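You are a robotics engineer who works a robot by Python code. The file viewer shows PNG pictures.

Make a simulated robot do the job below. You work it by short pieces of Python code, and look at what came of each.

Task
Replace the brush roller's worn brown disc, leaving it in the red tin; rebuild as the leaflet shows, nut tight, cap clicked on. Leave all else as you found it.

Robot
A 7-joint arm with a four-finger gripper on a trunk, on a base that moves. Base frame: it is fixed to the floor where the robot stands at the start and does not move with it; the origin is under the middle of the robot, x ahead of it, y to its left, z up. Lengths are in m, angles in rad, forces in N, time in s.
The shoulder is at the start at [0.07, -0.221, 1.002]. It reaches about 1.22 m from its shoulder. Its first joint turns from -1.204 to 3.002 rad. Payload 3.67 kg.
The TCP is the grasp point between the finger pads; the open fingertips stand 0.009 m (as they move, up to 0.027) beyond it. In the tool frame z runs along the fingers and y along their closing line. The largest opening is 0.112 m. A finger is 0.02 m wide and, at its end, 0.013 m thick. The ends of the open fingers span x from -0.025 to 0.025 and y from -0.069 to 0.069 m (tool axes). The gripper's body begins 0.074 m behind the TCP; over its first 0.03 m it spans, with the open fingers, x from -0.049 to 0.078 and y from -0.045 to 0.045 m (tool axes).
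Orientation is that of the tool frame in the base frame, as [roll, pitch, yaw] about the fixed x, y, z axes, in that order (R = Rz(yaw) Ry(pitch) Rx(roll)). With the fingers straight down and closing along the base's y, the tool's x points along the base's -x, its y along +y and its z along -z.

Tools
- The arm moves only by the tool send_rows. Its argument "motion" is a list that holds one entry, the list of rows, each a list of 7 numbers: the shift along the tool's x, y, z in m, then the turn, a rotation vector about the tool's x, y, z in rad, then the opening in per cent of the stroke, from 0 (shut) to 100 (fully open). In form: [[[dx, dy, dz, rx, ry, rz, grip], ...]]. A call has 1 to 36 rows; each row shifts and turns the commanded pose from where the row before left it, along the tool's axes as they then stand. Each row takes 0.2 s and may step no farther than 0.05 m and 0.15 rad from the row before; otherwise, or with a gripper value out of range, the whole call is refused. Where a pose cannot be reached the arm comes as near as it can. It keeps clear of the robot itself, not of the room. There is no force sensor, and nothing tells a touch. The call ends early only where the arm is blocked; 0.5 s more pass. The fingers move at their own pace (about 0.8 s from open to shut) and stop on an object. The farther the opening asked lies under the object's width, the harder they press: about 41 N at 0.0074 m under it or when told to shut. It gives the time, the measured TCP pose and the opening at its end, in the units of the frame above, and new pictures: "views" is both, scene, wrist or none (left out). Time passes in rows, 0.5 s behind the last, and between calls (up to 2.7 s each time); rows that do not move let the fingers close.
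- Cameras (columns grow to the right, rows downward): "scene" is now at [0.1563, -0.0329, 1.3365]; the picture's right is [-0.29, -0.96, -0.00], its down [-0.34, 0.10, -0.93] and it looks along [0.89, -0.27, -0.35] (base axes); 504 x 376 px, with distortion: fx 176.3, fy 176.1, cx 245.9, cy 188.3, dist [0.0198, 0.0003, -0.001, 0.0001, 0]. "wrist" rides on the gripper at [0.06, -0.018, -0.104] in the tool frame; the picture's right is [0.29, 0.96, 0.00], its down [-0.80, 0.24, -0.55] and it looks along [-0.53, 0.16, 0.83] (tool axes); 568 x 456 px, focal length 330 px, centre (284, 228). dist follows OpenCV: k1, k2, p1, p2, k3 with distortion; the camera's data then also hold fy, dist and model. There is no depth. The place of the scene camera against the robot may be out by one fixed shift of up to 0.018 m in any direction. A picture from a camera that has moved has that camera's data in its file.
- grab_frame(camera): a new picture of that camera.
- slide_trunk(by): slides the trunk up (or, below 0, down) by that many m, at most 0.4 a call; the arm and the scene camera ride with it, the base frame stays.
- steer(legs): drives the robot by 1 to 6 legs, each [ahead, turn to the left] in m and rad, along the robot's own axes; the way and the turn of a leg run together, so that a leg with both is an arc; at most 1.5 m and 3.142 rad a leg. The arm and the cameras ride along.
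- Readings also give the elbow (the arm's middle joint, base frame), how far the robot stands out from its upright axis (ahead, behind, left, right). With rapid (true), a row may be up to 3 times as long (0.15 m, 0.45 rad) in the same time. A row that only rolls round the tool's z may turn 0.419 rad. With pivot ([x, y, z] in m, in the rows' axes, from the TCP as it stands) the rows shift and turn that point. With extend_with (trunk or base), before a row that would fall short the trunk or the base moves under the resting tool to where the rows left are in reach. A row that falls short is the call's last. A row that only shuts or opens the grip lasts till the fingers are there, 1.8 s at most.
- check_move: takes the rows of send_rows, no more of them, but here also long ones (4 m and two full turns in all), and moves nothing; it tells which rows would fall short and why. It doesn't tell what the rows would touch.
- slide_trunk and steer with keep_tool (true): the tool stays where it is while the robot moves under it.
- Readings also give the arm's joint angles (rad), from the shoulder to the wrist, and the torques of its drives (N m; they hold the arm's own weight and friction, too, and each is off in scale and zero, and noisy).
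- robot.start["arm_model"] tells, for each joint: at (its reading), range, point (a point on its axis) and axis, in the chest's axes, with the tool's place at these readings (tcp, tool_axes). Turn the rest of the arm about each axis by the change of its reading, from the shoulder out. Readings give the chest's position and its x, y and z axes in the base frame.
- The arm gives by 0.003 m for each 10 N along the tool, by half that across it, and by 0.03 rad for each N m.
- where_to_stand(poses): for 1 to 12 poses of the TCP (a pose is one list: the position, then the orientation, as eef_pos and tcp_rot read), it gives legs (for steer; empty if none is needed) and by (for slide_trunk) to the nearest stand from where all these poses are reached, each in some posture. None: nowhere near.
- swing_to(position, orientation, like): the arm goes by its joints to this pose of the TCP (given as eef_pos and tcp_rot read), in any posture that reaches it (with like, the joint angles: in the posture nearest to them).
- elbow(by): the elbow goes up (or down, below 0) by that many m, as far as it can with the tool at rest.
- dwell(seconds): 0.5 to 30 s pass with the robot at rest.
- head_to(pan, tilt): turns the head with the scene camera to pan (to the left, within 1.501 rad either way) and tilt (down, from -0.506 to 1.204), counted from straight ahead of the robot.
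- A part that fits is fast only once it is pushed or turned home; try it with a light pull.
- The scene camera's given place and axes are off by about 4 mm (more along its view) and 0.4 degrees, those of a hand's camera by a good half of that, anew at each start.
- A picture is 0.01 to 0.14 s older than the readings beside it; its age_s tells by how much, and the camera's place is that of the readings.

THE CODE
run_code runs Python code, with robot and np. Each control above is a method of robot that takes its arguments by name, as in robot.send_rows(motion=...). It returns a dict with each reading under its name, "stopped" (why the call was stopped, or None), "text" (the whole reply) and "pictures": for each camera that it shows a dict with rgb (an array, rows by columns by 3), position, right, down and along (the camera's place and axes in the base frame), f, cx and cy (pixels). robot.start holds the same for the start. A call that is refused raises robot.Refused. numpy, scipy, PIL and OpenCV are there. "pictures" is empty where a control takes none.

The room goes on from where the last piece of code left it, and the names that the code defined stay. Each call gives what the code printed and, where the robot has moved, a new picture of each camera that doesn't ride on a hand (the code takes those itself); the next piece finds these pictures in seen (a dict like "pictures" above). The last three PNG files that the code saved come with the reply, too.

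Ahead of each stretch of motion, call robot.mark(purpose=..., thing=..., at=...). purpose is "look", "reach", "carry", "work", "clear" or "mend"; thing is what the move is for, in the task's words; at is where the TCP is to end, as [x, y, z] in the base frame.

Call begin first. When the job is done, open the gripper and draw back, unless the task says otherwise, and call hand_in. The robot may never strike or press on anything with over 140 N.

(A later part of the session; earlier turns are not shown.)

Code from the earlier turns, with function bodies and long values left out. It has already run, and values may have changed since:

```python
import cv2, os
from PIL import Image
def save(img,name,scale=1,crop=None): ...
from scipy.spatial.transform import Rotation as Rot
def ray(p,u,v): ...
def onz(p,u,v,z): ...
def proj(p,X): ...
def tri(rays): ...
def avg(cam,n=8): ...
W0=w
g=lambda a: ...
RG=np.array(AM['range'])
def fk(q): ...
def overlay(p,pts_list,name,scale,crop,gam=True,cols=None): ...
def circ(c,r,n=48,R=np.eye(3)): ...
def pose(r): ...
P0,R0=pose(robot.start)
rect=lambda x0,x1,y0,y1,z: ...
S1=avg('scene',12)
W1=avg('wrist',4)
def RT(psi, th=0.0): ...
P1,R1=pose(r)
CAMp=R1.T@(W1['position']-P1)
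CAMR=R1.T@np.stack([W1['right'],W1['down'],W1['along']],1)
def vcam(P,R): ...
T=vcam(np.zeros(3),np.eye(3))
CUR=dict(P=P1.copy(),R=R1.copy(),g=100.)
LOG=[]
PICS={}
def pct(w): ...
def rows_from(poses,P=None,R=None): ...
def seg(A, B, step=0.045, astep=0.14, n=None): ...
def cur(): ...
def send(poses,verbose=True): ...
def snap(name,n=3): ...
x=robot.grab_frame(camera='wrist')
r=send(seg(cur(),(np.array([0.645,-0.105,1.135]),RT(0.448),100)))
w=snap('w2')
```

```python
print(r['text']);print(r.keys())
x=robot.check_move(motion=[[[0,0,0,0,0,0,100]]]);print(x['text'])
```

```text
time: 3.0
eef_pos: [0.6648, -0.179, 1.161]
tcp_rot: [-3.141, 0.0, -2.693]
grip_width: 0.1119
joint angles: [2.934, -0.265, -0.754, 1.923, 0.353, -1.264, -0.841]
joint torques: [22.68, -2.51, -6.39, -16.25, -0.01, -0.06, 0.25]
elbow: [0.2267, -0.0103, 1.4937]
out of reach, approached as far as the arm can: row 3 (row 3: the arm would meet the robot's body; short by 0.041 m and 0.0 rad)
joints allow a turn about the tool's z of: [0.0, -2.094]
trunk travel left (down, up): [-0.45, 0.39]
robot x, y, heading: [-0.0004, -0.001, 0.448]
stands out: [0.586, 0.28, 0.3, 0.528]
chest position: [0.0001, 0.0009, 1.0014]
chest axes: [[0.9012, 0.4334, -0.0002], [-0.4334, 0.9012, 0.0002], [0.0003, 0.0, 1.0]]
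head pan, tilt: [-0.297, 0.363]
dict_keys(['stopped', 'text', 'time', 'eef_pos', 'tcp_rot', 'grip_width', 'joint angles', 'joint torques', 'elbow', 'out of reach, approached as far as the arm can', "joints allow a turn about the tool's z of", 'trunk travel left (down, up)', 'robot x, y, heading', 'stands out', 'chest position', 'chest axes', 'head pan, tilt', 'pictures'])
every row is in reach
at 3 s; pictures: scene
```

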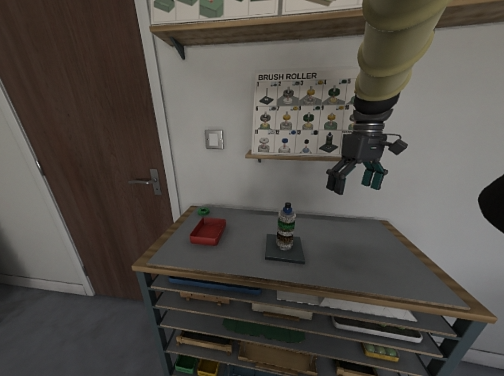

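```python
from scipy.optimize import least_squares
CH=np.array(r['chest position']);CR=np.array(r['chest axes']).T
def fkw(q):
    p,R,pts,ax=fk(q);return CH+CR@p,CR@R,CH+pts@CR.T,ax@CR.T
print(fkw(np.array(r['joint angles']))[0],fkw(np.array(r['joint angles']))[2][3])
def swivel(pts):
    s,e,w=pts[1],pts[3],pts[5];u=(w-s)/np.linalg.norm(w-s);up=np.array([0,0,1.]);up=up-u*(u@up);up/=np.linalg.norm(up);rt=np.cross(u,up)
    return np.arctan2((e-s)@rt,(e-s)@up)
def ik(P,R,sw,qi):
    def f(q):
        p,Rq,pts,_=fkw(q);return np.r_[(p-P)*10,Rot.from_matrix(Rq@R.T).as_rotvec(),swivel(pts)-sw]
    s=least_squares(f,qi);return s.x,np.abs(s.fun).max(),fkw(s.x)[2][3]
qn=np.array(r['joint angles']);print('swivel now',swivel(fkw(qn)[2]))
tests={'view':([0.645,-0.105,1.135],RT(.448)),'cap':([0.697,-0.018,1.13],RT(.448)),'disc':([0.697,-0.018,1.0],RT(.448)),'tilt lo':([0.68,-0.018,0.96],RT(0,.785)),'tilt hi':([0.68,-0.018,1.12],RT(0,.785)),'park':([0.7,-0.2,0.92],RT(0.0)),'park tilt':([0.7,-0.2,0.92],RT(0.0,.785)),'tin':([0.745,0.28,0.93],RT(1.57,.785)),'tin0':([0.745,0.28,0.93],RT(0,.785)),'green':([0.905,0.37,0.92],RT(.6))}
for sw in (0.5,0.8,1.1):
    print(sw)
    for n,(P,R) in tests.items():
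        q,e,el=ik(np.array(P),R,sw,qn);print('  ',n,q.round(2),round(e,3),el.round(2),'LIM' if ((q<RG[:,0])|(q>RG[:,1])).any() else '')
```

```text
[ 0.6656 -0.1774  1.1597] [ 0.2283 -0.0102  1.4935]
swivel now -0.42257440105144184
0.5
   view [ 3.21  0.4  -0.04  1.99 -0.42 -1.24  0.14] 0.0 [ 0.25 -0.35  1.48] LIM
   cap [ 3.02  0.41  0.15  1.85 -0.44 -1.25  0.26] 0.0 [ 0.33 -0.31  1.47] LIM
   disc [ 2.91  0.45  0.12  2.01 -0.56 -1.01  0.34] 0.0 [ 0.39 -0.3   1.45] 
   tilt lo [ 2.96  0.46  0.16  2.45  1.19  0.77 -1.07] 0.0 [ 0.36 -0.32  1.46] 
   tilt hi [ 3.22  0.43  0.19  2.29 -1.4  -0.78  1.53] 0.0 [ 0.25 -0.36  1.48] LIM
   park [ 3.01  0.55 -0.26  2.11 -0.66 -0.86  0.55] 0.0 [ 0.36 -0.38  1.43] LIM
   park tilt [ 3.15  0.53 -0.38  2.49  0.75  0.53 -1.03] 0.0 [ 0.31 -0.4   1.44] LIM
   tin [ 2.51  0.37  0.35  1.85  0.51 -0.42 -1.57] 0.0 [ 0.52 -0.19  1.38] 
   tin0 [ 2.47  0.18  0.62  1.94  1.44  0.97 -1.09] 0.0 [ 0.5  -0.08  1.39] 
   green [ 2.1   0.05  0.55  0.91 -0.51 -1.31  0.25] 0.0 [0.58 0.03 1.24] 
0.8
   view [ 3.2   0.64  0.15  1.99 -0.63 -1.37  0.37] 0.0 [ 0.3  -0.44  1.42] LIM
   cap [ 2.95  0.63  0.37  1.85 -0.67 -1.38  0.47] 0.0 [ 0.39 -0.38  1.42] 
   disc [ 2.84  0.68  0.33  2.01 -0.81 -1.17  0.57] 0.0 [ 0.44 -0.39  1.38] 
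   tilt lo [ 2.88  0.72  0.34  2.45  1.2   1.04 -1.2 ] 0.0 [ 0.43 -0.41  1.38] 
   tilt hi [ 3.13  0.68  0.39  2.29  1.61  1.06 -1.58] 0.0 [ 0.33 -0.44  1.41] LIM
   park [ 3.08  0.79 -0.14  2.11 -0.93 -1.05  0.78] 0.0 [ 0.37 -0.48  1.36] LIM
   park tilt [ 3.27  0.79 -0.33  2.49  0.95  0.75 -1.35] 0.0 [ 0.31 -0.51  1.36] LIM
   tin [ 2.39  0.58  0.59  1.85 -0.25 -0.38 -0.93] 0.0 [ 0.57 -0.27  1.31] 
   tin0 [ 2.31  0.36  0.85  1.94  1.31  1.22 -1.15] 0.0 [ 0.57 -0.14  1.32] 
   green [ 2.02  0.15  0.83  0.91 -0.81 -1.39  0.36] 0.0 [ 0.61 -0.01  1.2 ] 
1.1
   view [ 3.11  0.87  0.39  1.99 -0.81 -1.54  0.57] 0.0 [ 0.37 -0.5   1.34] LIM
   cap [ 2.79  0.83  0.67  1.85 -0.86 -1.55  0.65] 0.0 [ 0.46 -0.43  1.34] 
   disc [ 2.68  0.9   0.62  2.01 -1.01 -1.38  0.74] 0.0 [ 0.49 -0.45  1.29] 
   tilt lo [ 2.7   0.97  0.61  2.45  1.17  1.31 -1.32] 0.0 [ 0.49 -0.47  1.27] 
   tilt hi [ 2.94  0.91  0.67  2.29 -1.63 -1.34  1.56] 0.0 [ 0.42 -0.48  1.33] 
   park [ 3.1   1.04  0.01  2.11 -1.12 -1.28  0.93] 0.0 [ 0.4  -0.55  1.26] LIM
   park tilt [ 3.41  1.05 -0.31  2.49  1.01  1.   -1.56] 0.0 [ 0.33 -0.59  1.25] LIM
   tin [ 2.19  0.74  0.91  1.85 -0.86 -0.52 -0.44] 0.0 [ 0.61 -0.32  1.22] 
   tin0 [ 2.09  0.49  1.12  1.94  1.17  1.46 -1.23] 0.0 [ 0.63 -0.18  1.22] 
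   green [ 1.91  0.22  1.12  0.91 -1.08 -1.5   0.45] 0.0 [ 0.64 -0.03  1.16]
at 3 s; pictures: none, as the robot has not moved
```

```python
CH0=CH.copy()
for dz in (0.15,0.25,0.33):
  CH=CH0+[0,0,dz]
  for sw in (0.6,1.0):
    print(dz,sw)
    for n,(P,R) in tests.items():
        q,e,el=ik(np.array(P),R,sw,np.array([2.5,0.6,0.3,2,-0.8,-1.2,0.5]));print('  ',n,q.round(2),round(e,3),el.round(2),'LIM' if ((q<RG[:,0])|(q>RG[:,1])).any() else '')
CH=CH0
for u,v in [(452,85),(553,135),(1280,10)]: print(ray(S1,u/3,v/3))
o,d=ray(S1,553/3,135/3);zs=(o+d*(0.98-o[0])/d[0])[2];print(zs,onz(S1,455/3,97/3,zs))
```

```text
0.15 0.6
   view [ 3.08  0.55 -0.02  2.17 -0.67 -1.    0.34] 0.0 [ 0.33 -0.39  1.59] LIM
   cap [ 2.87  0.53  0.19  2.02 -0.67 -1.02  0.44] 0.0 [ 0.41 -0.33  1.58] 
   disc [ 2.68  0.58  0.18  2.1  -0.87 -0.83  0.58] 0.0 [ 0.48 -0.32  1.53] 
   tilt lo [ 2.58  0.57  0.22  2.48 -2.37 -1.    2.4 ] 0.0 [ 0.52 -0.3   1.51] 
   tilt hi [ 2.96  0.55  0.22  2.44 -1.91 -0.86  2.  ] 0.0 [ 0.38 -0.36  1.59] 
   park [ 2.8   0.75 -0.2   2.15 -1.04 -0.71  0.84] 0.0 [ 0.46 -0.42  1.49] 
   park tilt [ 2.83  0.81 -0.32  2.49 -2.77 -0.83  2.32] 0.0 [ 0.45 -0.45  1.48] 
   tin [ 2.25  0.44  0.42  1.86  0.64 -0.24 -1.87] 0.0 [ 0.6  -0.19  1.43] 
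   tin0 [ 2.22  0.19  0.63  1.95 -1.99 -1.04  2.28] 0.0 [ 0.58 -0.05  1.44] 
   green [ 1.94  0.09  0.62  0.97 -0.67 -1.15  0.33] 0.0 [0.62 0.02 1.31] 
0.15 1.0
   view [ 3.04  0.89  0.22  2.17 -0.95 -1.27  0.62] 0.0 [ 0.39 -0.5   1.48] LIM
   cap [ 2.73  0.84  0.51  2.02 -0.97 -1.28  0.7 ] 0.0 [ 0.48 -0.43  1.47] 
   disc [ 2.53  0.89  0.51  2.1  -1.17 -1.13  0.81] 0.0 [ 0.53 -0.43  1.41] 
   tilt lo [ 2.41  0.91  0.51  2.48 -2.34 -1.28  2.1 ] 0.0 [ 0.55 -0.42  1.38] 
   tilt hi [ 2.79  0.89  0.5   2.44 -1.93 -1.22  1.84] 0.0 [ 0.46 -0.46  1.46] 
   park [ 2.86  1.09 -0.04  2.15 -1.33 -1.05  1.02] 0.0 [ 0.45 -0.54  1.37] 
   park tilt [ 3.04  1.15 -0.33  2.49 -2.6  -1.01  1.88] 0.0 [ 0.42 -0.58  1.35] LIM
   tin [ 2.05  0.69  0.79  1.86 -0.89 -0.29 -0.53] 0.0 [ 0.64 -0.28  1.32] 
   tin0 [ 1.98  0.41  0.95  1.95 -2.13 -1.34  2.11] 0.0 [ 0.65 -0.13  1.33] 
   green [ 1.81  0.21  0.99  0.97 -1.06 -1.3   0.46] 0.0 [ 0.65 -0.02  1.25] 
0.25 0.6
   view [ 2.94  0.61 -0.03  2.24 -0.84 -0.83  0.47] 0.0 [ 0.4  -0.38  1.66] 
   cap [ 2.73  0.57  0.18  2.09 -0.82 -0.87  0.55] 0.0 [ 0.47 -0.32  1.64] 
   disc [ 2.5   0.6   0.2   2.11 -1.06 -0.7   0.73] 0.0 [ 0.54 -0.3   1.58] 
   tilt lo [ 2.31  0.58  0.24  2.43 -2.58 -1.12  2.55] 0.0 [ 0.59 -0.27  1.52] 
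   tilt hi [ 2.74  0.56  0.21  2.48 -2.21 -0.94  2.27] 0.0 [ 0.46 -0.32  1.64] 
   park [ 2.59  0.83 -0.13  2.12 -1.27 -0.62  1.02] 0.0 [ 0.52 -0.43  1.53] 
   park tilt [ 2.53  0.92 -0.21  2.42 -2.96 -0.97  2.41] 0.0 [ 0.53 -0.45  1.48] LIM
   tin [ 2.09  0.43  0.43  1.81 -2.11  0.21  0.81] 0.0 [ 0.64 -0.16  1.46] 
   tin0 [ 2.06  0.15  0.59  1.9  -2.13 -1.05  2.41] 0.0 [ 0.61 -0.01  1.47] 
   green [ 1.82  0.08  0.6   0.93 -0.7  -1.06  0.33] 0.0 [0.63 0.04 1.35] 
0.25 1.0
   view [ 2.9   0.95  0.2   2.24 -1.13 -1.14  0.72] 0.0 [ 0.44 -0.5   1.54] 
   cap [ 2.58  0.88  0.5   2.09 -1.12 -1.16  0.78] 0.0 [ 0.52 -0.43  1.53] 
   disc [ 2.34  0.92  0.53  2.11 -1.35 -1.04  0.89] 0.0 [ 0.57 -0.42  1.46] 
   tilt lo [ 2.13  0.91  0.54  2.43 -2.56 -1.33  2.21] 0.0 [ 0.6 -0.4  1.4] 
   tilt hi [ 2.57  0.91  0.5   2.48 -2.19 -1.25  2.01] 0.0 [ 0.52 -0.44  1.51] 
   park [ 2.61  1.17  0.07  2.12 -1.51 -0.97  1.11] 0.0 [ 0.49 -0.54  1.41] 
   park tilt [ 2.68  1.27 -0.17  2.42 -2.83 -1.07  1.98] 0.0 [ 0.46 -0.58  1.37] 
   tin [ 1.88  0.68  0.8   1.81 -1.   -0.2  -0.52] 0.0 [ 0.66 -0.27  1.36] 
   tin0 [ 1.84  0.38  0.9   1.9  -2.26 -1.32  2.2 ] 0.0 [ 0.66 -0.11  1.36] 
   green [ 1.7   0.2   0.98  0.93 -1.11 -1.21  0.46] 0.0 [ 0.65 -0.01  1.3 ] 
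0.33 0.6
   view [ 2.79  0.66 -0.02  2.27 -1.03 -0.72  0.61] 0.0 [ 0.46 -0.38  1.71] 
   cap [ 2.6   0.59  0.19  2.11 -0.96 -0.76  0.65] 0.0 [ 0.51 -0.31  1.69] 
   disc [ 2.34  0.62  0.23  2.08 -1.23 -0.63  0.86] 0.0 [ 0.59 -0.29  1.6 ] 
   tilt lo [ 2.11  0.58  0.27  2.36 -2.7  -1.19  2.63] 0.0 [ 0.64 -0.24  1.53] 
   tilt hi [ 2.53  0.57  0.22  2.48 -2.42 -1.03  2.44] 0.0 [ 0.53 -0.29  1.67] 
   park [ 2.39  0.89 -0.04  2.07 -1.45 -0.57  1.15] 0.0 [ 0.56 -0.42  1.54] 
   park tilt [ 2.26  0.98 -0.07  2.33 -3.07 -1.05  2.46] 0.0 [ 0.57 -0.45  1.49] LIM
   tin [ 1.94  0.42  0.44  1.75 -1.86  0.22  0.49] 0.0 [ 0.66 -0.15  1.48] 
   tin0 [ 1.93  0.11  0.55  1.83 -2.22 -1.05  2.49] 0.0 [0.62 0.01 1.48] 
   green [ 1.71  0.05  0.59  0.86 -0.71 -1.01  0.32] 0.0 [0.63 0.05 1.37] 
0.33 1.0
   view [ 2.74  1.    0.21  2.27 -1.29 -1.06  0.8 ] 0.0 [ 0.48 -0.5   1.58] 
   cap [ 2.44  0.91  0.52  2.11 -1.26 -1.08  0.85] 0.0 [ 0.55 -0.42  1.57] 
   disc [ 2.16  0.93  0.58  2.08 -1.49 -0.98  0.96] 0.0 [ 0.6  -0.41  1.49] 
   tilt lo [ 1.91  0.9   0.59  2.36 -2.71 -1.35  2.27] 0.0 [ 0.63 -0.38  1.41] 
   tilt hi [ 2.35  0.91  0.51  2.48 -2.39 -1.29  2.12] 0.0 [ 0.57 -0.42  1.54] 
   park [ 2.32  1.22  0.24  2.07 -1.65 -0.92  1.16] 0.0 [ 0.52 -0.53  1.43] 
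   park tilt [ 2.23  1.34  0.15  2.33 -2.98 -1.09  2.03] 0.0 [ 0.49 -0.57  1.38] LIM
   tin [ 1.74  0.66  0.81  1.75 -1.03 -0.14 -0.57] 0.0 [ 0.67 -0.25  1.38] 
   tin0 [ 1.73  0.34  0.86  1.83 -2.36 -1.3   2.26] 0.0 [ 0.67 -0.09  1.39] 
   green [ 1.6   0.17  0.96  0.86 -1.13 -1.15  0.44] 0.0 [0.65 0.   1.32] 
(array([0.155 , 0.038 , 1.3365]), array([0.8032, 0.4959, 0.3301]))
(array([0.155 , 0.038 , 1.3365]), array([0.8689, 0.3964, 0.2963]))
(array([0.155 , 0.038 , 1.3365]), array([ 0.8268, -0.4489,  0.3388]))
1.6178561979756798 [0.8655 0.4754 1.6179]
at 3 s; pictures: none, as the robot has not moved
```

```python
for dz in (0.1,0.2):
  CH=CH0+[0,0,dz]
  for sw in (0.7,1.1):
    for psi in (0.9,1.57,2.0,2.5):
      print(dz,sw,psi)
      for n,P in {'lo':[0.697,-0.018,0.96],'hi':[0.697,-0.018,1.12],'parkR':[0.75,-0.2,0.92],'parkL':[0.7,0.13,0.92],'tin':[0.745,0.28,0.93]}.items():
        q,e,el=ik(np.array(P),RT(psi,.785),sw,np.array([2.5,0.6,0.3,2,-0.8,-1.2,0.5]));print('  ',n,q.round(2),round(e,3),el.round(2),'LIM' if ((q<RG[:,0])|(q>RG[:,1])).any() else '')
CH=CH0
```

```text
0.1 0.7 0.9
   lo [ 2.89  0.77 -0.1   2.38 -2.77 -0.18  1.77] 0.0 [ 0.43 -0.44  1.45] 
   hi [ 3.18  0.64 -0.09  2.3  -0.7  -0.21 -0.11] 0.0 [ 0.31 -0.44  1.52] LIM
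   parkR [ 3.11  0.89 -0.55  2.2   0.49 -0.12 -1.81] 0.0 [ 0.38 -0.52  1.41] LIM
   parkL [ 2.51  0.65  0.31  2.3  -2.71 -0.4   1.88] 0.0 [ 0.54 -0.32  1.42] 
   tin [ 2.32  0.46  0.56  2.04 -2.38 -0.41  1.7 ] 0.0 [ 0.58 -0.2   1.4 ] 
0.1 0.7 1.57
   lo [ 2.83  0.8  -0.11  2.16  0.19 -0.46 -1.73] 0.0 [ 0.45 -0.44  1.43] 
   hi [ 3.07  0.68 -0.12  2.09  0.17 -0.7  -1.51] 0.0 [ 0.36 -0.44  1.5 ] LIM
   parkR [ 2.97  0.93 -0.44  1.95  0.08 -0.73 -1.89] 0.0 [ 0.42 -0.52  1.39] LIM
   parkL [ 2.5   0.69  0.25  2.11  0.29 -0.25 -1.69] 0.0 [ 0.55 -0.34  1.4 ] 
   tin [ 2.29  0.51  0.5   1.87  0.13 -0.25 -1.36] 0.0 [ 0.59 -0.22  1.38] 
0.1 0.7 2.0
   lo [ 2.7   0.8  -0.    2.    0.06 -0.83 -1.91] 0.0 [ 0.49 -0.42  1.42] 
   hi [ 2.93  0.69 -0.03  1.94  0.13 -1.05 -1.78] 0.0 [ 0.41 -0.42  1.48] 
   parkR [ 2.8   0.94 -0.27  1.8  -0.06 -1.06 -2.07] 0.0 [ 0.46 -0.49  1.37] 
   parkL [ 2.41  0.68  0.3   1.94  0.12 -0.65 -1.83] 0.0 [ 0.57 -0.32  1.39] 
   tin [ 2.22  0.49  0.52  1.69  0.14 -0.67 -1.69] 0.0 [ 0.61 -0.2   1.36] 
0.1 0.7 2.5
   lo [ 2.54  0.75  0.15  1.84 -0.1  -1.18 -2.13] 0.0 [ 0.53 -0.38  1.4 ] 
   hi [ 2.75  0.68  0.13  1.78  0.   -1.4  -2.05] 0.0 [ 0.47 -0.38  1.47] 
   parkR [ 2.59  0.92 -0.06  1.66 -0.23 -1.37 -2.32] 0.0 [ 0.51 -0.46  1.35] 
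   parkL [ 2.29  0.61  0.4   1.75 -0.03 -1.05 -2.04] 0.0 [ 0.6  -0.28  1.36] 
   tin [ 2.12  0.41  0.58  1.46  0.03 -1.12 -1.95] 0.0 [ 0.63 -0.15  1.33] 
0.1 1.1 0.9
   lo [ 2.9   1.12  0.07  2.38 -2.02 -0.47  0.86] 0.0 [ 0.44 -0.55  1.31] 
   hi [ 3.18  0.99  0.1   2.3  -1.35 -0.54  0.43] 0.0 [ 0.37 -0.55  1.39] LIM
   parkR [ 3.5   1.17 -0.68  2.2  -1.31 -0.34 -0.15] 0.0 [ 0.34 -0.62  1.28] LIM
   parkL [ 2.27  0.96  0.68  2.3  -2.31 -0.64  1.27] 0.0 [ 0.57 -0.43  1.29] 
   tin [ 2.06  0.7   0.94  2.04 -2.19 -0.69  1.26] 0.0 [ 0.64 -0.28  1.28] 
0.1 1.1 1.57
   lo [ 2.83  1.14  0.1   2.16 -0.64 -0.55 -0.99] 0.0 [ 0.46 -0.55  1.3 ] 
   hi [ 3.07  1.01  0.1   2.09 -0.42 -0.75 -0.97] 0.0 [ 0.4  -0.54  1.38] LIM
   parkR [ 3.26  1.22 -0.46  1.95 -0.48 -0.8  -1.4 ] 0.0 [ 0.39 -0.61  1.27] LIM
   parkL [ 2.28  1.    0.63  2.11 -0.96 -0.39 -0.57] 0.0 [ 0.57 -0.44  1.28] 
   tin [ 2.05  0.75  0.9   1.87 -1.01 -0.41 -0.41] 0.0 [ 0.63 -0.31  1.27] 
0.1 1.1 2.0
   lo [ 2.62  1.11  0.3   2.   -0.44 -0.89 -1.46] 0.0 [ 0.49 -0.52  1.29] 
   hi [ 2.87  1.01  0.26  1.94 -0.28 -1.07 -1.39] 0.0 [ 0.45 -0.51  1.37] 
   parkR [ 2.92  1.24 -0.12  1.8  -0.45 -1.14 -1.72] 0.0 [ 0.44 -0.58  1.25] 
   parkL [ 2.19  0.95  0.71  1.94 -0.51 -0.72 -1.3 ] 0.0 [ 0.59 -0.42  1.26] 
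   tin [ 1.99  0.7   0.93  1.69 -0.49 -0.72 -1.21] 0.0 [ 0.64 -0.28  1.25] 
0.1 1.1 2.5
   lo [ 2.37  1.04  0.55  1.84 -0.44 -1.27 -1.8 ] 0.0 [ 0.54 -0.47  1.28] 
   hi [ 2.62  0.96  0.49  1.78 -0.28 -1.45 -1.73] 0.0 [ 0.5  -0.46  1.36] 
   parkR [ 2.53  1.2   0.28  1.66 -0.53 -1.49 -2.03] 0.0 [ 0.5  -0.54  1.24] 
   parkL [ 2.06  0.85  0.83  1.75 -0.44 -1.13 -1.7 ] 0.0 [ 0.62 -0.36  1.25] 
   tin [ 1.91  0.59  0.99  1.46 -0.39 -1.17 -1.65] 0.0 [ 0.66 -0.22  1.23] 
0.2 0.7 0.9
   lo [ 2.64  0.85 -0.05  2.36 -0.04  0.33 -1.1 ] 0.0 [ 0.5  -0.43  1.49] 
   hi [ 3.02  0.72 -0.11  2.36 -2.05 -0.11  1.11] 0.0 [ 0.38 -0.44  1.58] LIM
   parkR [ 2.93  1.02 -0.51  2.17 -1.48  0.1   0.05] 0.0 [ 0.43 -0.54  1.45] 
   parkL [ 2.28  0.65  0.34  2.26 -3.   -0.52  2.07] 0.0 [ 0.6  -0.3   1.45] LIM
   tin [ 2.15  0.44  0.55  2.01 -2.7  -0.48  1.95] 0.0 [ 0.62 -0.17  1.44] 
0.2 0.7 1.57
   lo [ 2.62  0.87 -0.05  2.14 -2.87  0.34  1.21] 0.0 [ 0.51 -0.44  1.47] LIM
   hi [ 2.93  0.75 -0.12  2.15  0.17 -0.55 -1.64] 0.0 [ 0.42 -0.44  1.56] 
   parkR [ 2.79  1.04 -0.37  1.92  0.07 -0.63 -1.99] 0.0 [ 0.46 -0.53  1.42] 
   parkL [ 2.29  0.71  0.29  2.07  0.65 -0.17 -2.16] 0.0 [ 0.6  -0.33  1.44] 
   tin [ 2.13  0.5   0.5   1.84  0.43 -0.17 -1.75] 0.0 [ 0.63 -0.2   1.42] 
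0.2 0.7 2.0
   lo [ 2.5   0.85  0.05  1.98  0.03 -0.71 -1.99] 0.0 [ 0.54 -0.42  1.46] 
   hi [ 2.8   0.76 -0.02  1.99  0.08 -0.9  -1.86] 0.0 [ 0.46 -0.42  1.55] 
   parkR [ 2.6   1.03 -0.18  1.77 -0.1  -0.96 -2.13] 0.0 [ 0.5  -0.5   1.41] 
   parkL [ 2.22  0.69  0.34  1.91  0.13 -0.55 -1.95] 0.0 [ 0.61 -0.31  1.42] 
   tin [ 2.07  0.48  0.53  1.66  0.17 -0.59 -1.8 ] 0.0 [ 0.64 -0.19  1.4 ] 
0.2 0.7 2.5
   lo [ 2.35  0.79  0.21  1.82 -0.16 -1.07 -2.18] 0.0 [ 0.58 -0.37  1.44] 
   hi [ 2.63  0.73  0.14  1.83 -0.06 -1.26 -2.11] 0.0 [ 0.51 -0.38  1.53] 
   parkR [ 2.39  0.98  0.04  1.63 -0.29 -1.28 -2.35] 0.0 [ 0.55 -0.46  1.39] 
   parkL [ 2.13  0.62  0.43  1.72 -0.07 -0.96 -2.1 ] 0.0 [ 0.63 -0.26  1.4 ] 
   tin [ 1.98  0.41  0.59  1.43  0.   -1.04 -2.01] 0.0 [ 0.65 -0.14  1.37] 
0.2 1.1 0.9
   lo [ 2.6   1.2   0.17  2.36 -2.42 -0.48  1.1 ] 0.0 [ 0.49 -0.55  1.35] 
   hi [ 3.03  1.07  0.06  2.36 -1.75 -0.48  0.69] 0.0 [ 0.41 -0.55  1.45] LIM
   parkR [ 3.45  1.3  -0.78  2.17 -1.66 -0.26  0.05] 0.0 [ 0.37 -0.63  1.32] LIM
   parkL [ 2.03  0.95  0.72  2.26 -2.6  -0.65  1.43] 0.0 [ 0.61 -0.41  1.32] 
   tin [ 1.9   0.68  0.92  2.01 -2.44 -0.68  1.41] 0.0 [ 0.66 -0.27  1.32] 
0.2 1.1 1.57
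   lo [ 2.56  1.21  0.21  2.14 -0.78 -0.45 -0.99] 0.0 [ 0.49 -0.55  1.34] 
   hi [ 2.94  1.09  0.08  2.15 -0.55 -0.62 -0.98] 0.0 [ 0.43 -0.55  1.43] 
   parkR [ 3.12  1.34 -0.43  1.92 -0.56 -0.71 -1.46] 0.0 [ 0.41 -0.61  1.31] LIM
   parkL [ 2.05  1.01  0.7   2.07 -1.15 -0.3  -0.51] 0.0 [ 0.59 -0.43  1.31] 
   tin [ 1.89  0.74  0.91  1.84 -1.15 -0.32 -0.37] 0.0 [ 0.65 -0.3   1.31] 
0.2 1.1 2.0
   lo [ 2.36  1.17  0.41  1.98 -0.54 -0.8  -1.5 ] 0.0 [ 0.52 -0.52  1.33] 
   hi [ 2.74  1.08  0.27  1.99 -0.38 -0.96 -1.43] 0.0 [ 0.48 -0.52  1.42] 
   parkR [ 2.65  1.33  0.05  1.77 -0.53 -1.06 -1.77] 0.0 [ 0.46 -0.58  1.3 ] 
   parkL [ 1.98  0.96  0.77  1.91 -0.58 -0.63 -1.35] 0.0 [ 0.61 -0.41  1.3 ] 
   tin [ 1.84  0.7   0.94  1.66 -0.53 -0.64 -1.28] 0.0 [ 0.66 -0.27  1.29] 
0.2 1.1 2.5
   lo [ 2.15  1.07  0.64  1.82 -0.53 -1.18 -1.84] 0.0 [ 0.57 -0.47  1.32] 
   hi [ 2.48  1.02  0.51  1.83 -0.38 -1.33 -1.77] 0.0 [ 0.53 -0.47  1.41] 
   parkR [ 2.23  1.25  0.48  1.63 -0.62 -1.41 -2.07] 0.0 [ 0.52 -0.54  1.29] 
   parkL [ 1.89  0.85  0.87  1.72 -0.51 -1.05 -1.75] 0.0 [ 0.64 -0.35  1.29] 
   tin [ 1.78  0.58  0.99  1.43 -0.44 -1.1  -1.71] 0.0 [ 0.67 -0.21  1.28]
at 3 s; pictures: none, as the robot has not moved
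```

```python
def send(poses,verbose=True):
    r=None
    for i in range(0,len(poses),36):
        ch=poses[i:i+36]
        r=robot.send_rows(motion=[rows_from(ch)],views='none')
        CUR.update(P=np.array(ch[-1][0]).copy(),R=ch[-1][1].copy(),g=ch[-1][2])
        Pm,Rm=pose(r);LOG.append((cur(),r))
        if verbose: print('t',r['time'],'cmd',CUR['P'],'err mm',((Pm-CUR['P'])*1e3).round(1),'rot mrad',(Rot.from_matrix(Rm@CUR['R'].T).as_rotvec()*1e3).round(0),'w',r['grip_width'],'q',np.round(r['joint angles'],2),'tq',np.round(r['joint torques'],1))
        if r['stopped'] or 'out of reach' in r['text'] or np.linalg.norm(Pm-CUR['P'])>0.015:
            print('STOPPED',r['stopped'],r['text']);CUR.update(P=Pm,R=Rm);raise RuntimeError('stopped')
    return r
def chk(poses):
    x=robot.check_move(motion=[rows_from(poses)]);print(x['text']);return x
PICS['w2']['cmd']=None
robot.mark(purpose='reach',thing='cap',at=[0.655,-0.095,1.135])
r=robot.slide_trunk(by=0.2,keep_tool=True);print(r['text'])
CH=np.array(r['chest position']);CR=np.array(r['chest axes']).T
Pv=np.array([0.655,-0.095,1.135]);Rv=RT(0.448)
q,e,el=ik(Pv,Rv,0.85,np.array([2.5,0.6,0.3,2,-0.8,-1.2,0.5]));print(q,e,el)
r=robot.swing_to(position=Pv.tolist(),orientation=Rot.from_matrix(Rv).as_euler('xyz').tolist(),like=q.tolist());print(r['text'])
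CUR.update(P=Pv.copy(),R=Rv.copy());LOG.append((cur(),r))
w=snap('w3');print(w['position'],CUR['R'].T@(w['position']-CUR['P']),w['meas'][1].T@(w['position']-w['meas'][0]))
save(g(w['rgb']),'a.png',2)
save(g(w['rgb']),'b.png',5,(230,130,400,340))
```

```text
time: 6.6
eef_pos: [0.6668, -0.1776, 1.1597]
tcp_rot: [3.14, 0.0, -2.693]
grip_width: 0.1119
joint angles: [2.782, -0.169, -0.66, 2.159, 0.473, -0.845, -0.922]
joint torques: [27.4, -5.4, -6.35, -13.61, -0.06, 0.05, 0.39]
elbow: [0.3185, -0.0178, 1.6757]
trunk travel left (down, up): [-0.65, 0.19]
robot x, y, heading: [-0.0004, -0.001, 0.448]
stands out: [0.591, 0.28, 0.3, 0.528]
chest position: [0.0009, -0.0004, 1.202]
chest axes: [[0.9012, 0.4334, -0.0002], [-0.4334, 0.9012, 0.0004], [0.0003, -0.0003, 1.0]]
head pan, tilt: [-0.297, 0.363]
[ 2.9649  0.791   0.1435  2.1904 -0.9434 -1.0904  0.5921] 2.220446049250313e-15 [ 0.4089 -0.4557  1.5593]
time: 11.1
eef_pos: [0.6557, -0.0959, 1.1349]
tcp_rot: [3.141, -0.003, -2.693]
grip_width: 0.1119
joint angles: [2.957, 0.817, 0.166, 2.187, -0.96, -1.117, 0.606]
joint torques: [22.52, -23.78, 10.98, -9.2, 0.16, 0.09, 0.29]
elbow: [0.4108, -0.4634, 1.5499]
trunk travel left (down, up): [-0.65, 0.19]
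robot x, y, heading: [-0.0004, -0.001, 0.448]
stands out: [0.616, 0.28, 0.3, 0.695]
chest position: [0.001, -0.0002, 1.2021]
chest axes: [[0.9012, 0.4333, -0.0002], [-0.4333, 0.9012, 0.0004], [0.0003, -0.0003, 1.0]]
head pan, tilt: [-0.297, 0.363]
[ 0.6097 -0.1374  1.238 ] [ 0.0592 -0.0186 -0.103 ] [ 0.0598 -0.0174 -0.1029]
at 11 s; pictures: scene, a.png, b.png
```

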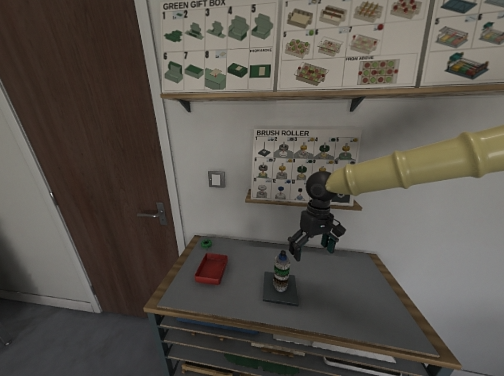

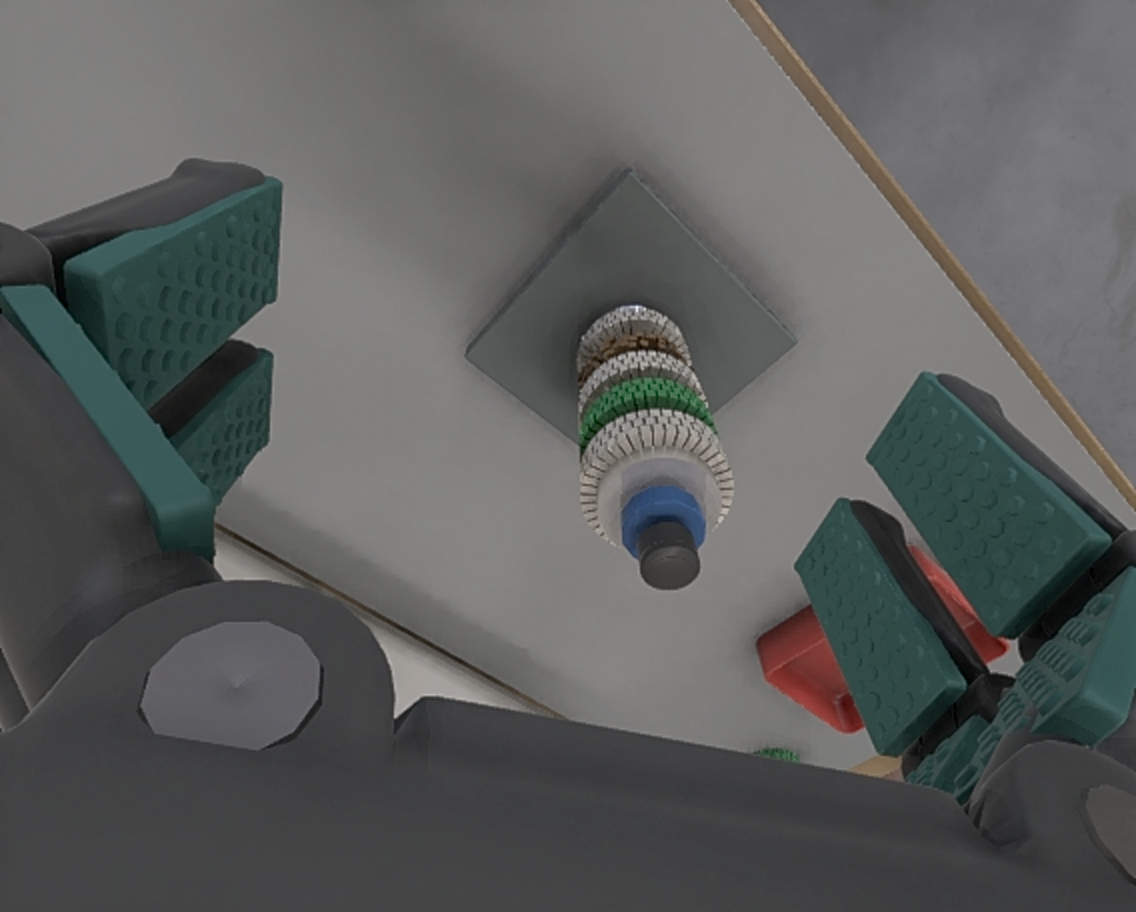

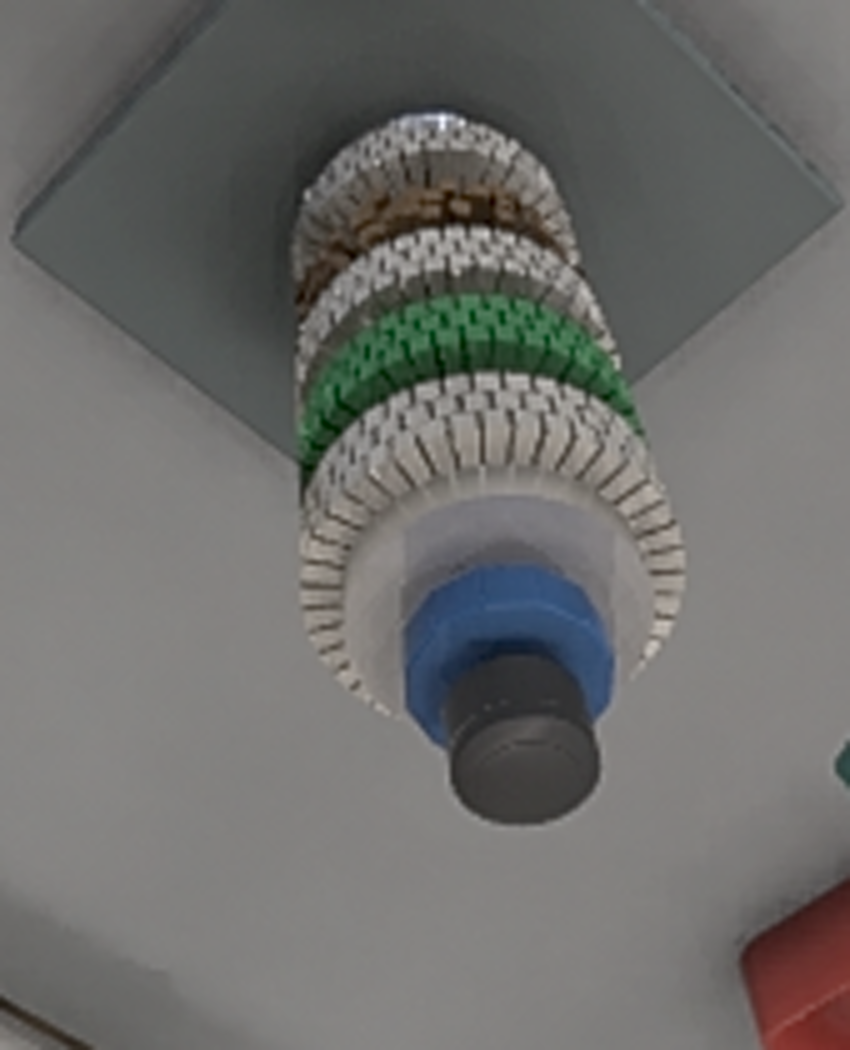

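```python
def crops(items,name,half=16,scale=10):
    ims=[]
    for p,(u,v) in items:
        a=g(p['rgb']);u0,v0=int(u)-half,int(v)-half
        b=cv2.resize(a[v0:v0+2*half,u0:u0+2*half],None,fx=scale,fy=scale,interpolation=cv2.INTER_CUBIC)
        b=cv2.normalize(b,None,0,255,cv2.NORM_MINMAX)
        cv2.drawMarker(b,(int((u-u0+.5)*scale),int((v-v0+.5)*scale)),(255,0,0),cv2.MARKER_CROSS,10,1);ims.append(b)
    while len(ims)%3: ims.append(np.zeros_like(ims[0]))
    Image.fromarray(np.vstack([np.hstack(ims[i:i+3]) for i in range(0,len(ims),3)])).save(name)
w1,w2,w3=PICS['w1'],PICS['w2'],PICS['w3']
obs={'FR':[(w1,(423,149)),(w2,(373,128)),(w3,(314.5,86.5))],'BR':[(w1,(345.5,216.5)),(w2,(294,204.5)),(w3,(233,177.5))],'FL':[(w1,(401.5,264)),(w2,(440,199)),(w3,(398,171))]}
crops(sum(obs.values(),[]),'a.png')
for k in ('FR','BR'): print(k,tri([ray(p,*uv) for p,uv in obs[k]]))
print(tri([ray(p,*uv) for p,uv in obs['FL'][1:]]))
```

```text
FR (array([ 0.6335, -0.0754,  0.9024]), [np.float64(0.0015748716375091388), np.float64(0.00044663109346414697), np.float64(0.0011296954668049666)])
BR (array([ 0.7594, -0.0755,  0.9071]), [np.float64(0.0004994215114031045), np.float64(0.0004449483473301948), np.float64(6.435817206107717e-05)])
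(array([0.6336, 0.0509, 0.9077]), [np.float64(0.00028416603691239727), np.float64(0.0002841660369125782)])
at 11 s; pictures: a.png
```

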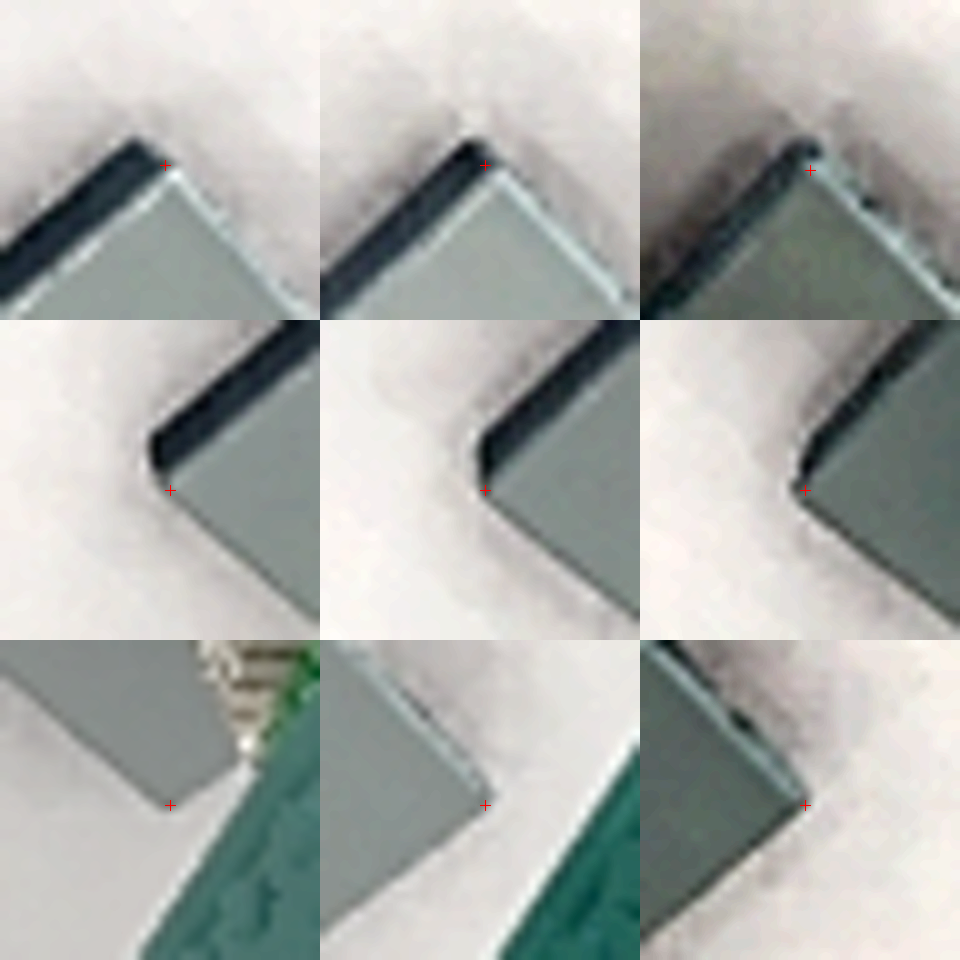

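```python
AXY=np.array([0.6965,-0.0123])
def onaxis(p,u,v,axy=None):
    axy=AXY if axy is None else axy
    o,d=ray(p,u,v);t=((axy-o[:2])@d[:2])/(d[:2]@d[:2]);X=o+t*d;return X,np.linalg.norm(X[:2]-axy)
print('cap top',onaxis(w3,334.7,283.1))
print('disc top centre',onaxis(w3,230+492/5-.5,130+578/5-.5))
overlay(w3,[circ([*AXY,1.075],.0095),circ([*AXY,1.052],.0145),circ([*AXY,1.036],.022),circ([*AXY,1.032],.029),circ([*AXY,1.005],.029),circ([*AXY,0.978],.029)],'a.png',7,(275,140,385,305))
```

```text
cap top (array([ 0.697 , -0.0126,  1.078 ]), np.float64(0.0005810316417276987))
disc top centre (array([ 0.6968, -0.0125,  1.0364]), np.float64(0.0003602213839700578))
at 11 s; pictures: a.png
```

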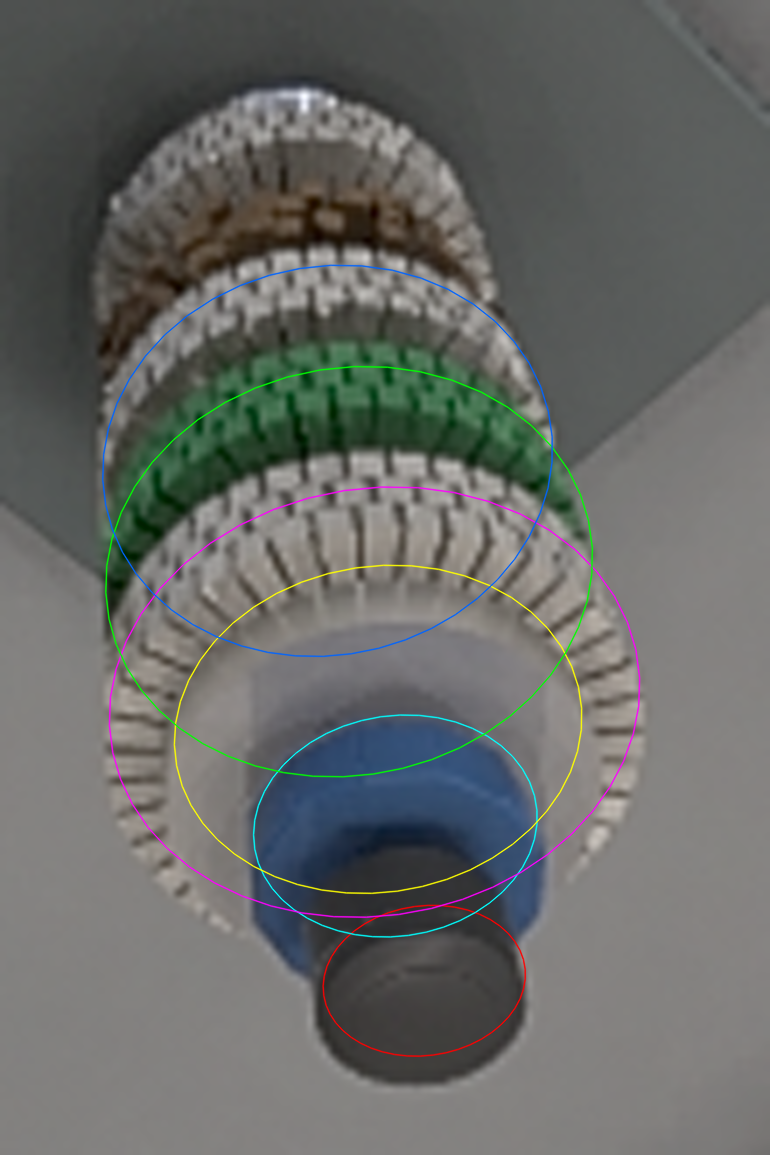

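```python
robot.mark(purpose='reach',thing='cap',at=[0.6965,-0.0123,1.115])
path=seg(cur(),(np.array([0.6965,-0.0123,1.115]),RT(-0.75),pct(0.05)))
chk(path)
r=send(path)
w=snap('w4');print(w['position'],CUR['R'].T@(w['position']-CUR['P']),w['meas'][1].T@(w['position']-w['meas'][0]))
save(g(w['rgb']),'a.png',2)
overlay(w,[circ([*AXY,1.078],.0098),circ([*AXY,1.060],.015),circ([*AXY,1.045],.0225),circ([*AXY,1.036],.029)],'b.png',6,(205,50,365,230))
```

```text
every row is in reach
t 13.4 cmd [ 0.6965 -0.0123  1.115 ] err mm [-0.7 -1.1 -0.2] rot mrad [ 3.  1. -4.] w 0.05 q [ 2.79  0.46  0.12  2.06 -0.64 -0.86  1.62] tq [ 30.6 -13.6   7.1 -11.4   0.    0.2   0.2]
[0.6413 0.0154 1.2186] [ 0.0593 -0.0174 -0.1036] [ 0.0598 -0.0161 -0.1036]
at 13 s; pictures: scene, a.png, b.png
```

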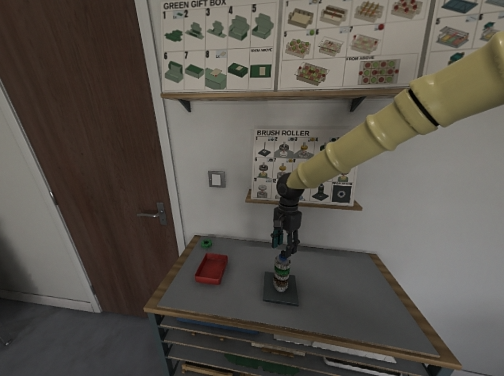

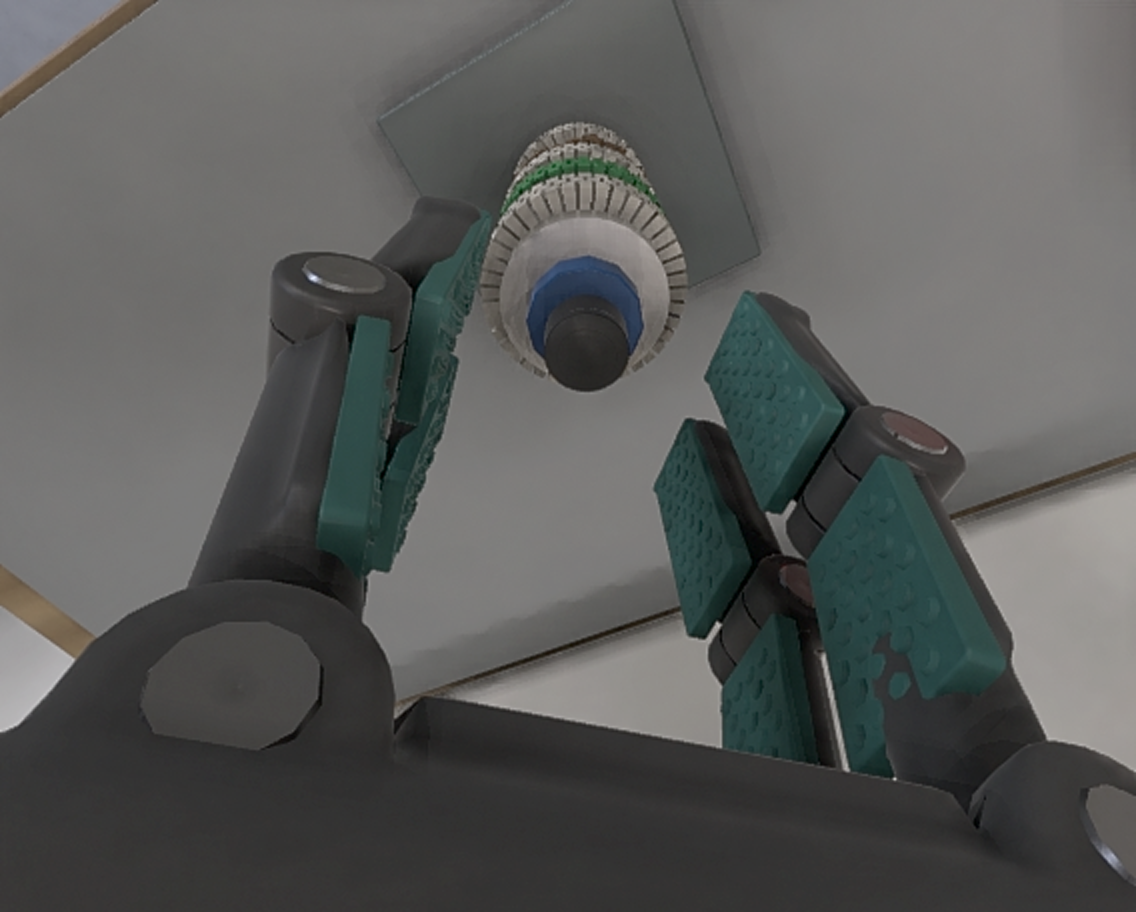

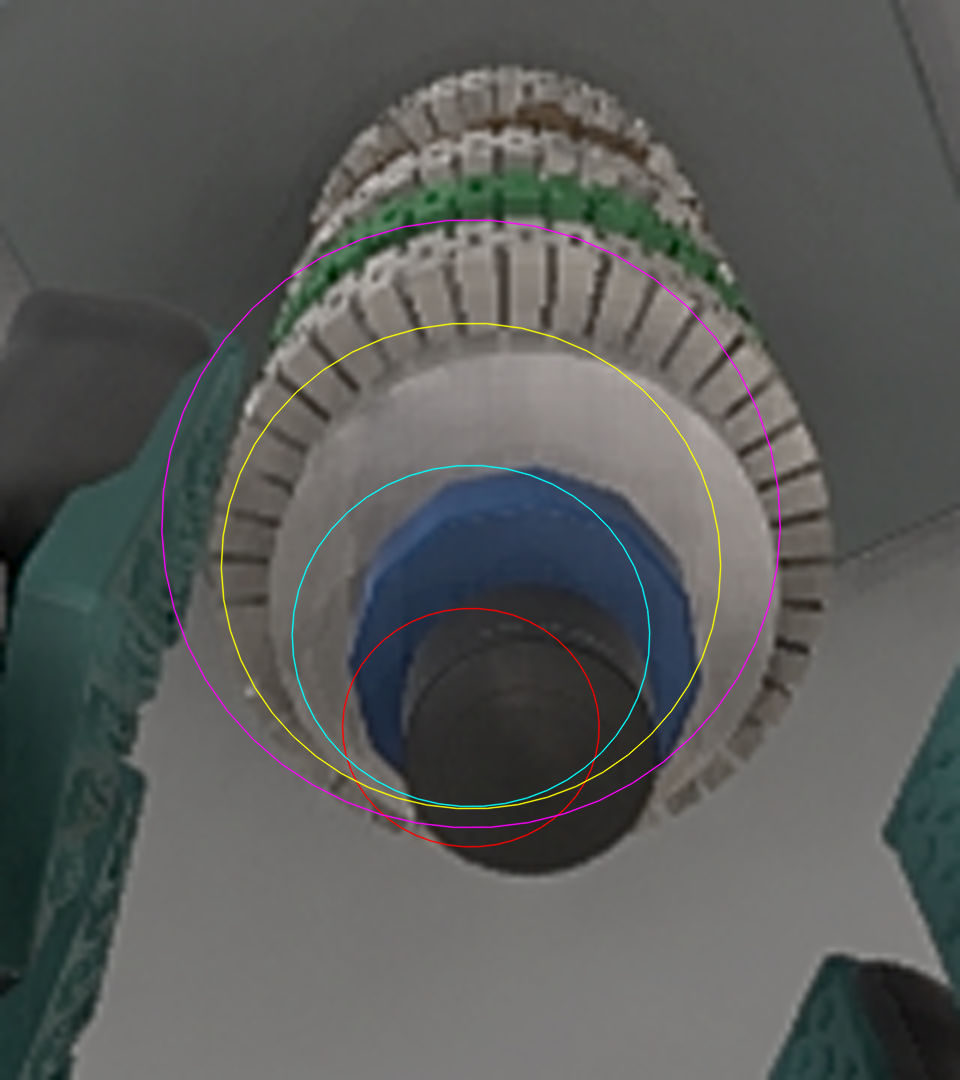

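```python
w4=PICS['w4']
h=lambda u,v:(u/2-.25,v/2-.25)
it=[(w3,h(281,182)),(w3,h(277,301)),(w3,h(271,352)),(w3,h(268,445)),(w3,h(924,374)),(w3,h(866,457)),(w3,h(838,499)),(w3,h(795,567)),(w4,h(489,214))]
crops(it,'a.png')
it2=[(w4,h(747,293)),(w4,h(705,377)),(w4,h(688,420)),(w4,h(654,488)),(w4,h(378,121)),(w4,h(760,253)),(w4,h(343,273)),(w4,h(915,433)),(w4,h(237,686))]
crops(it2,'b.png')
save(g(g(w4['rgb'])),'c.png',14,(258,122,328,202))
```

```text
at 13 s; pictures: a.png, b.png, c.png
```

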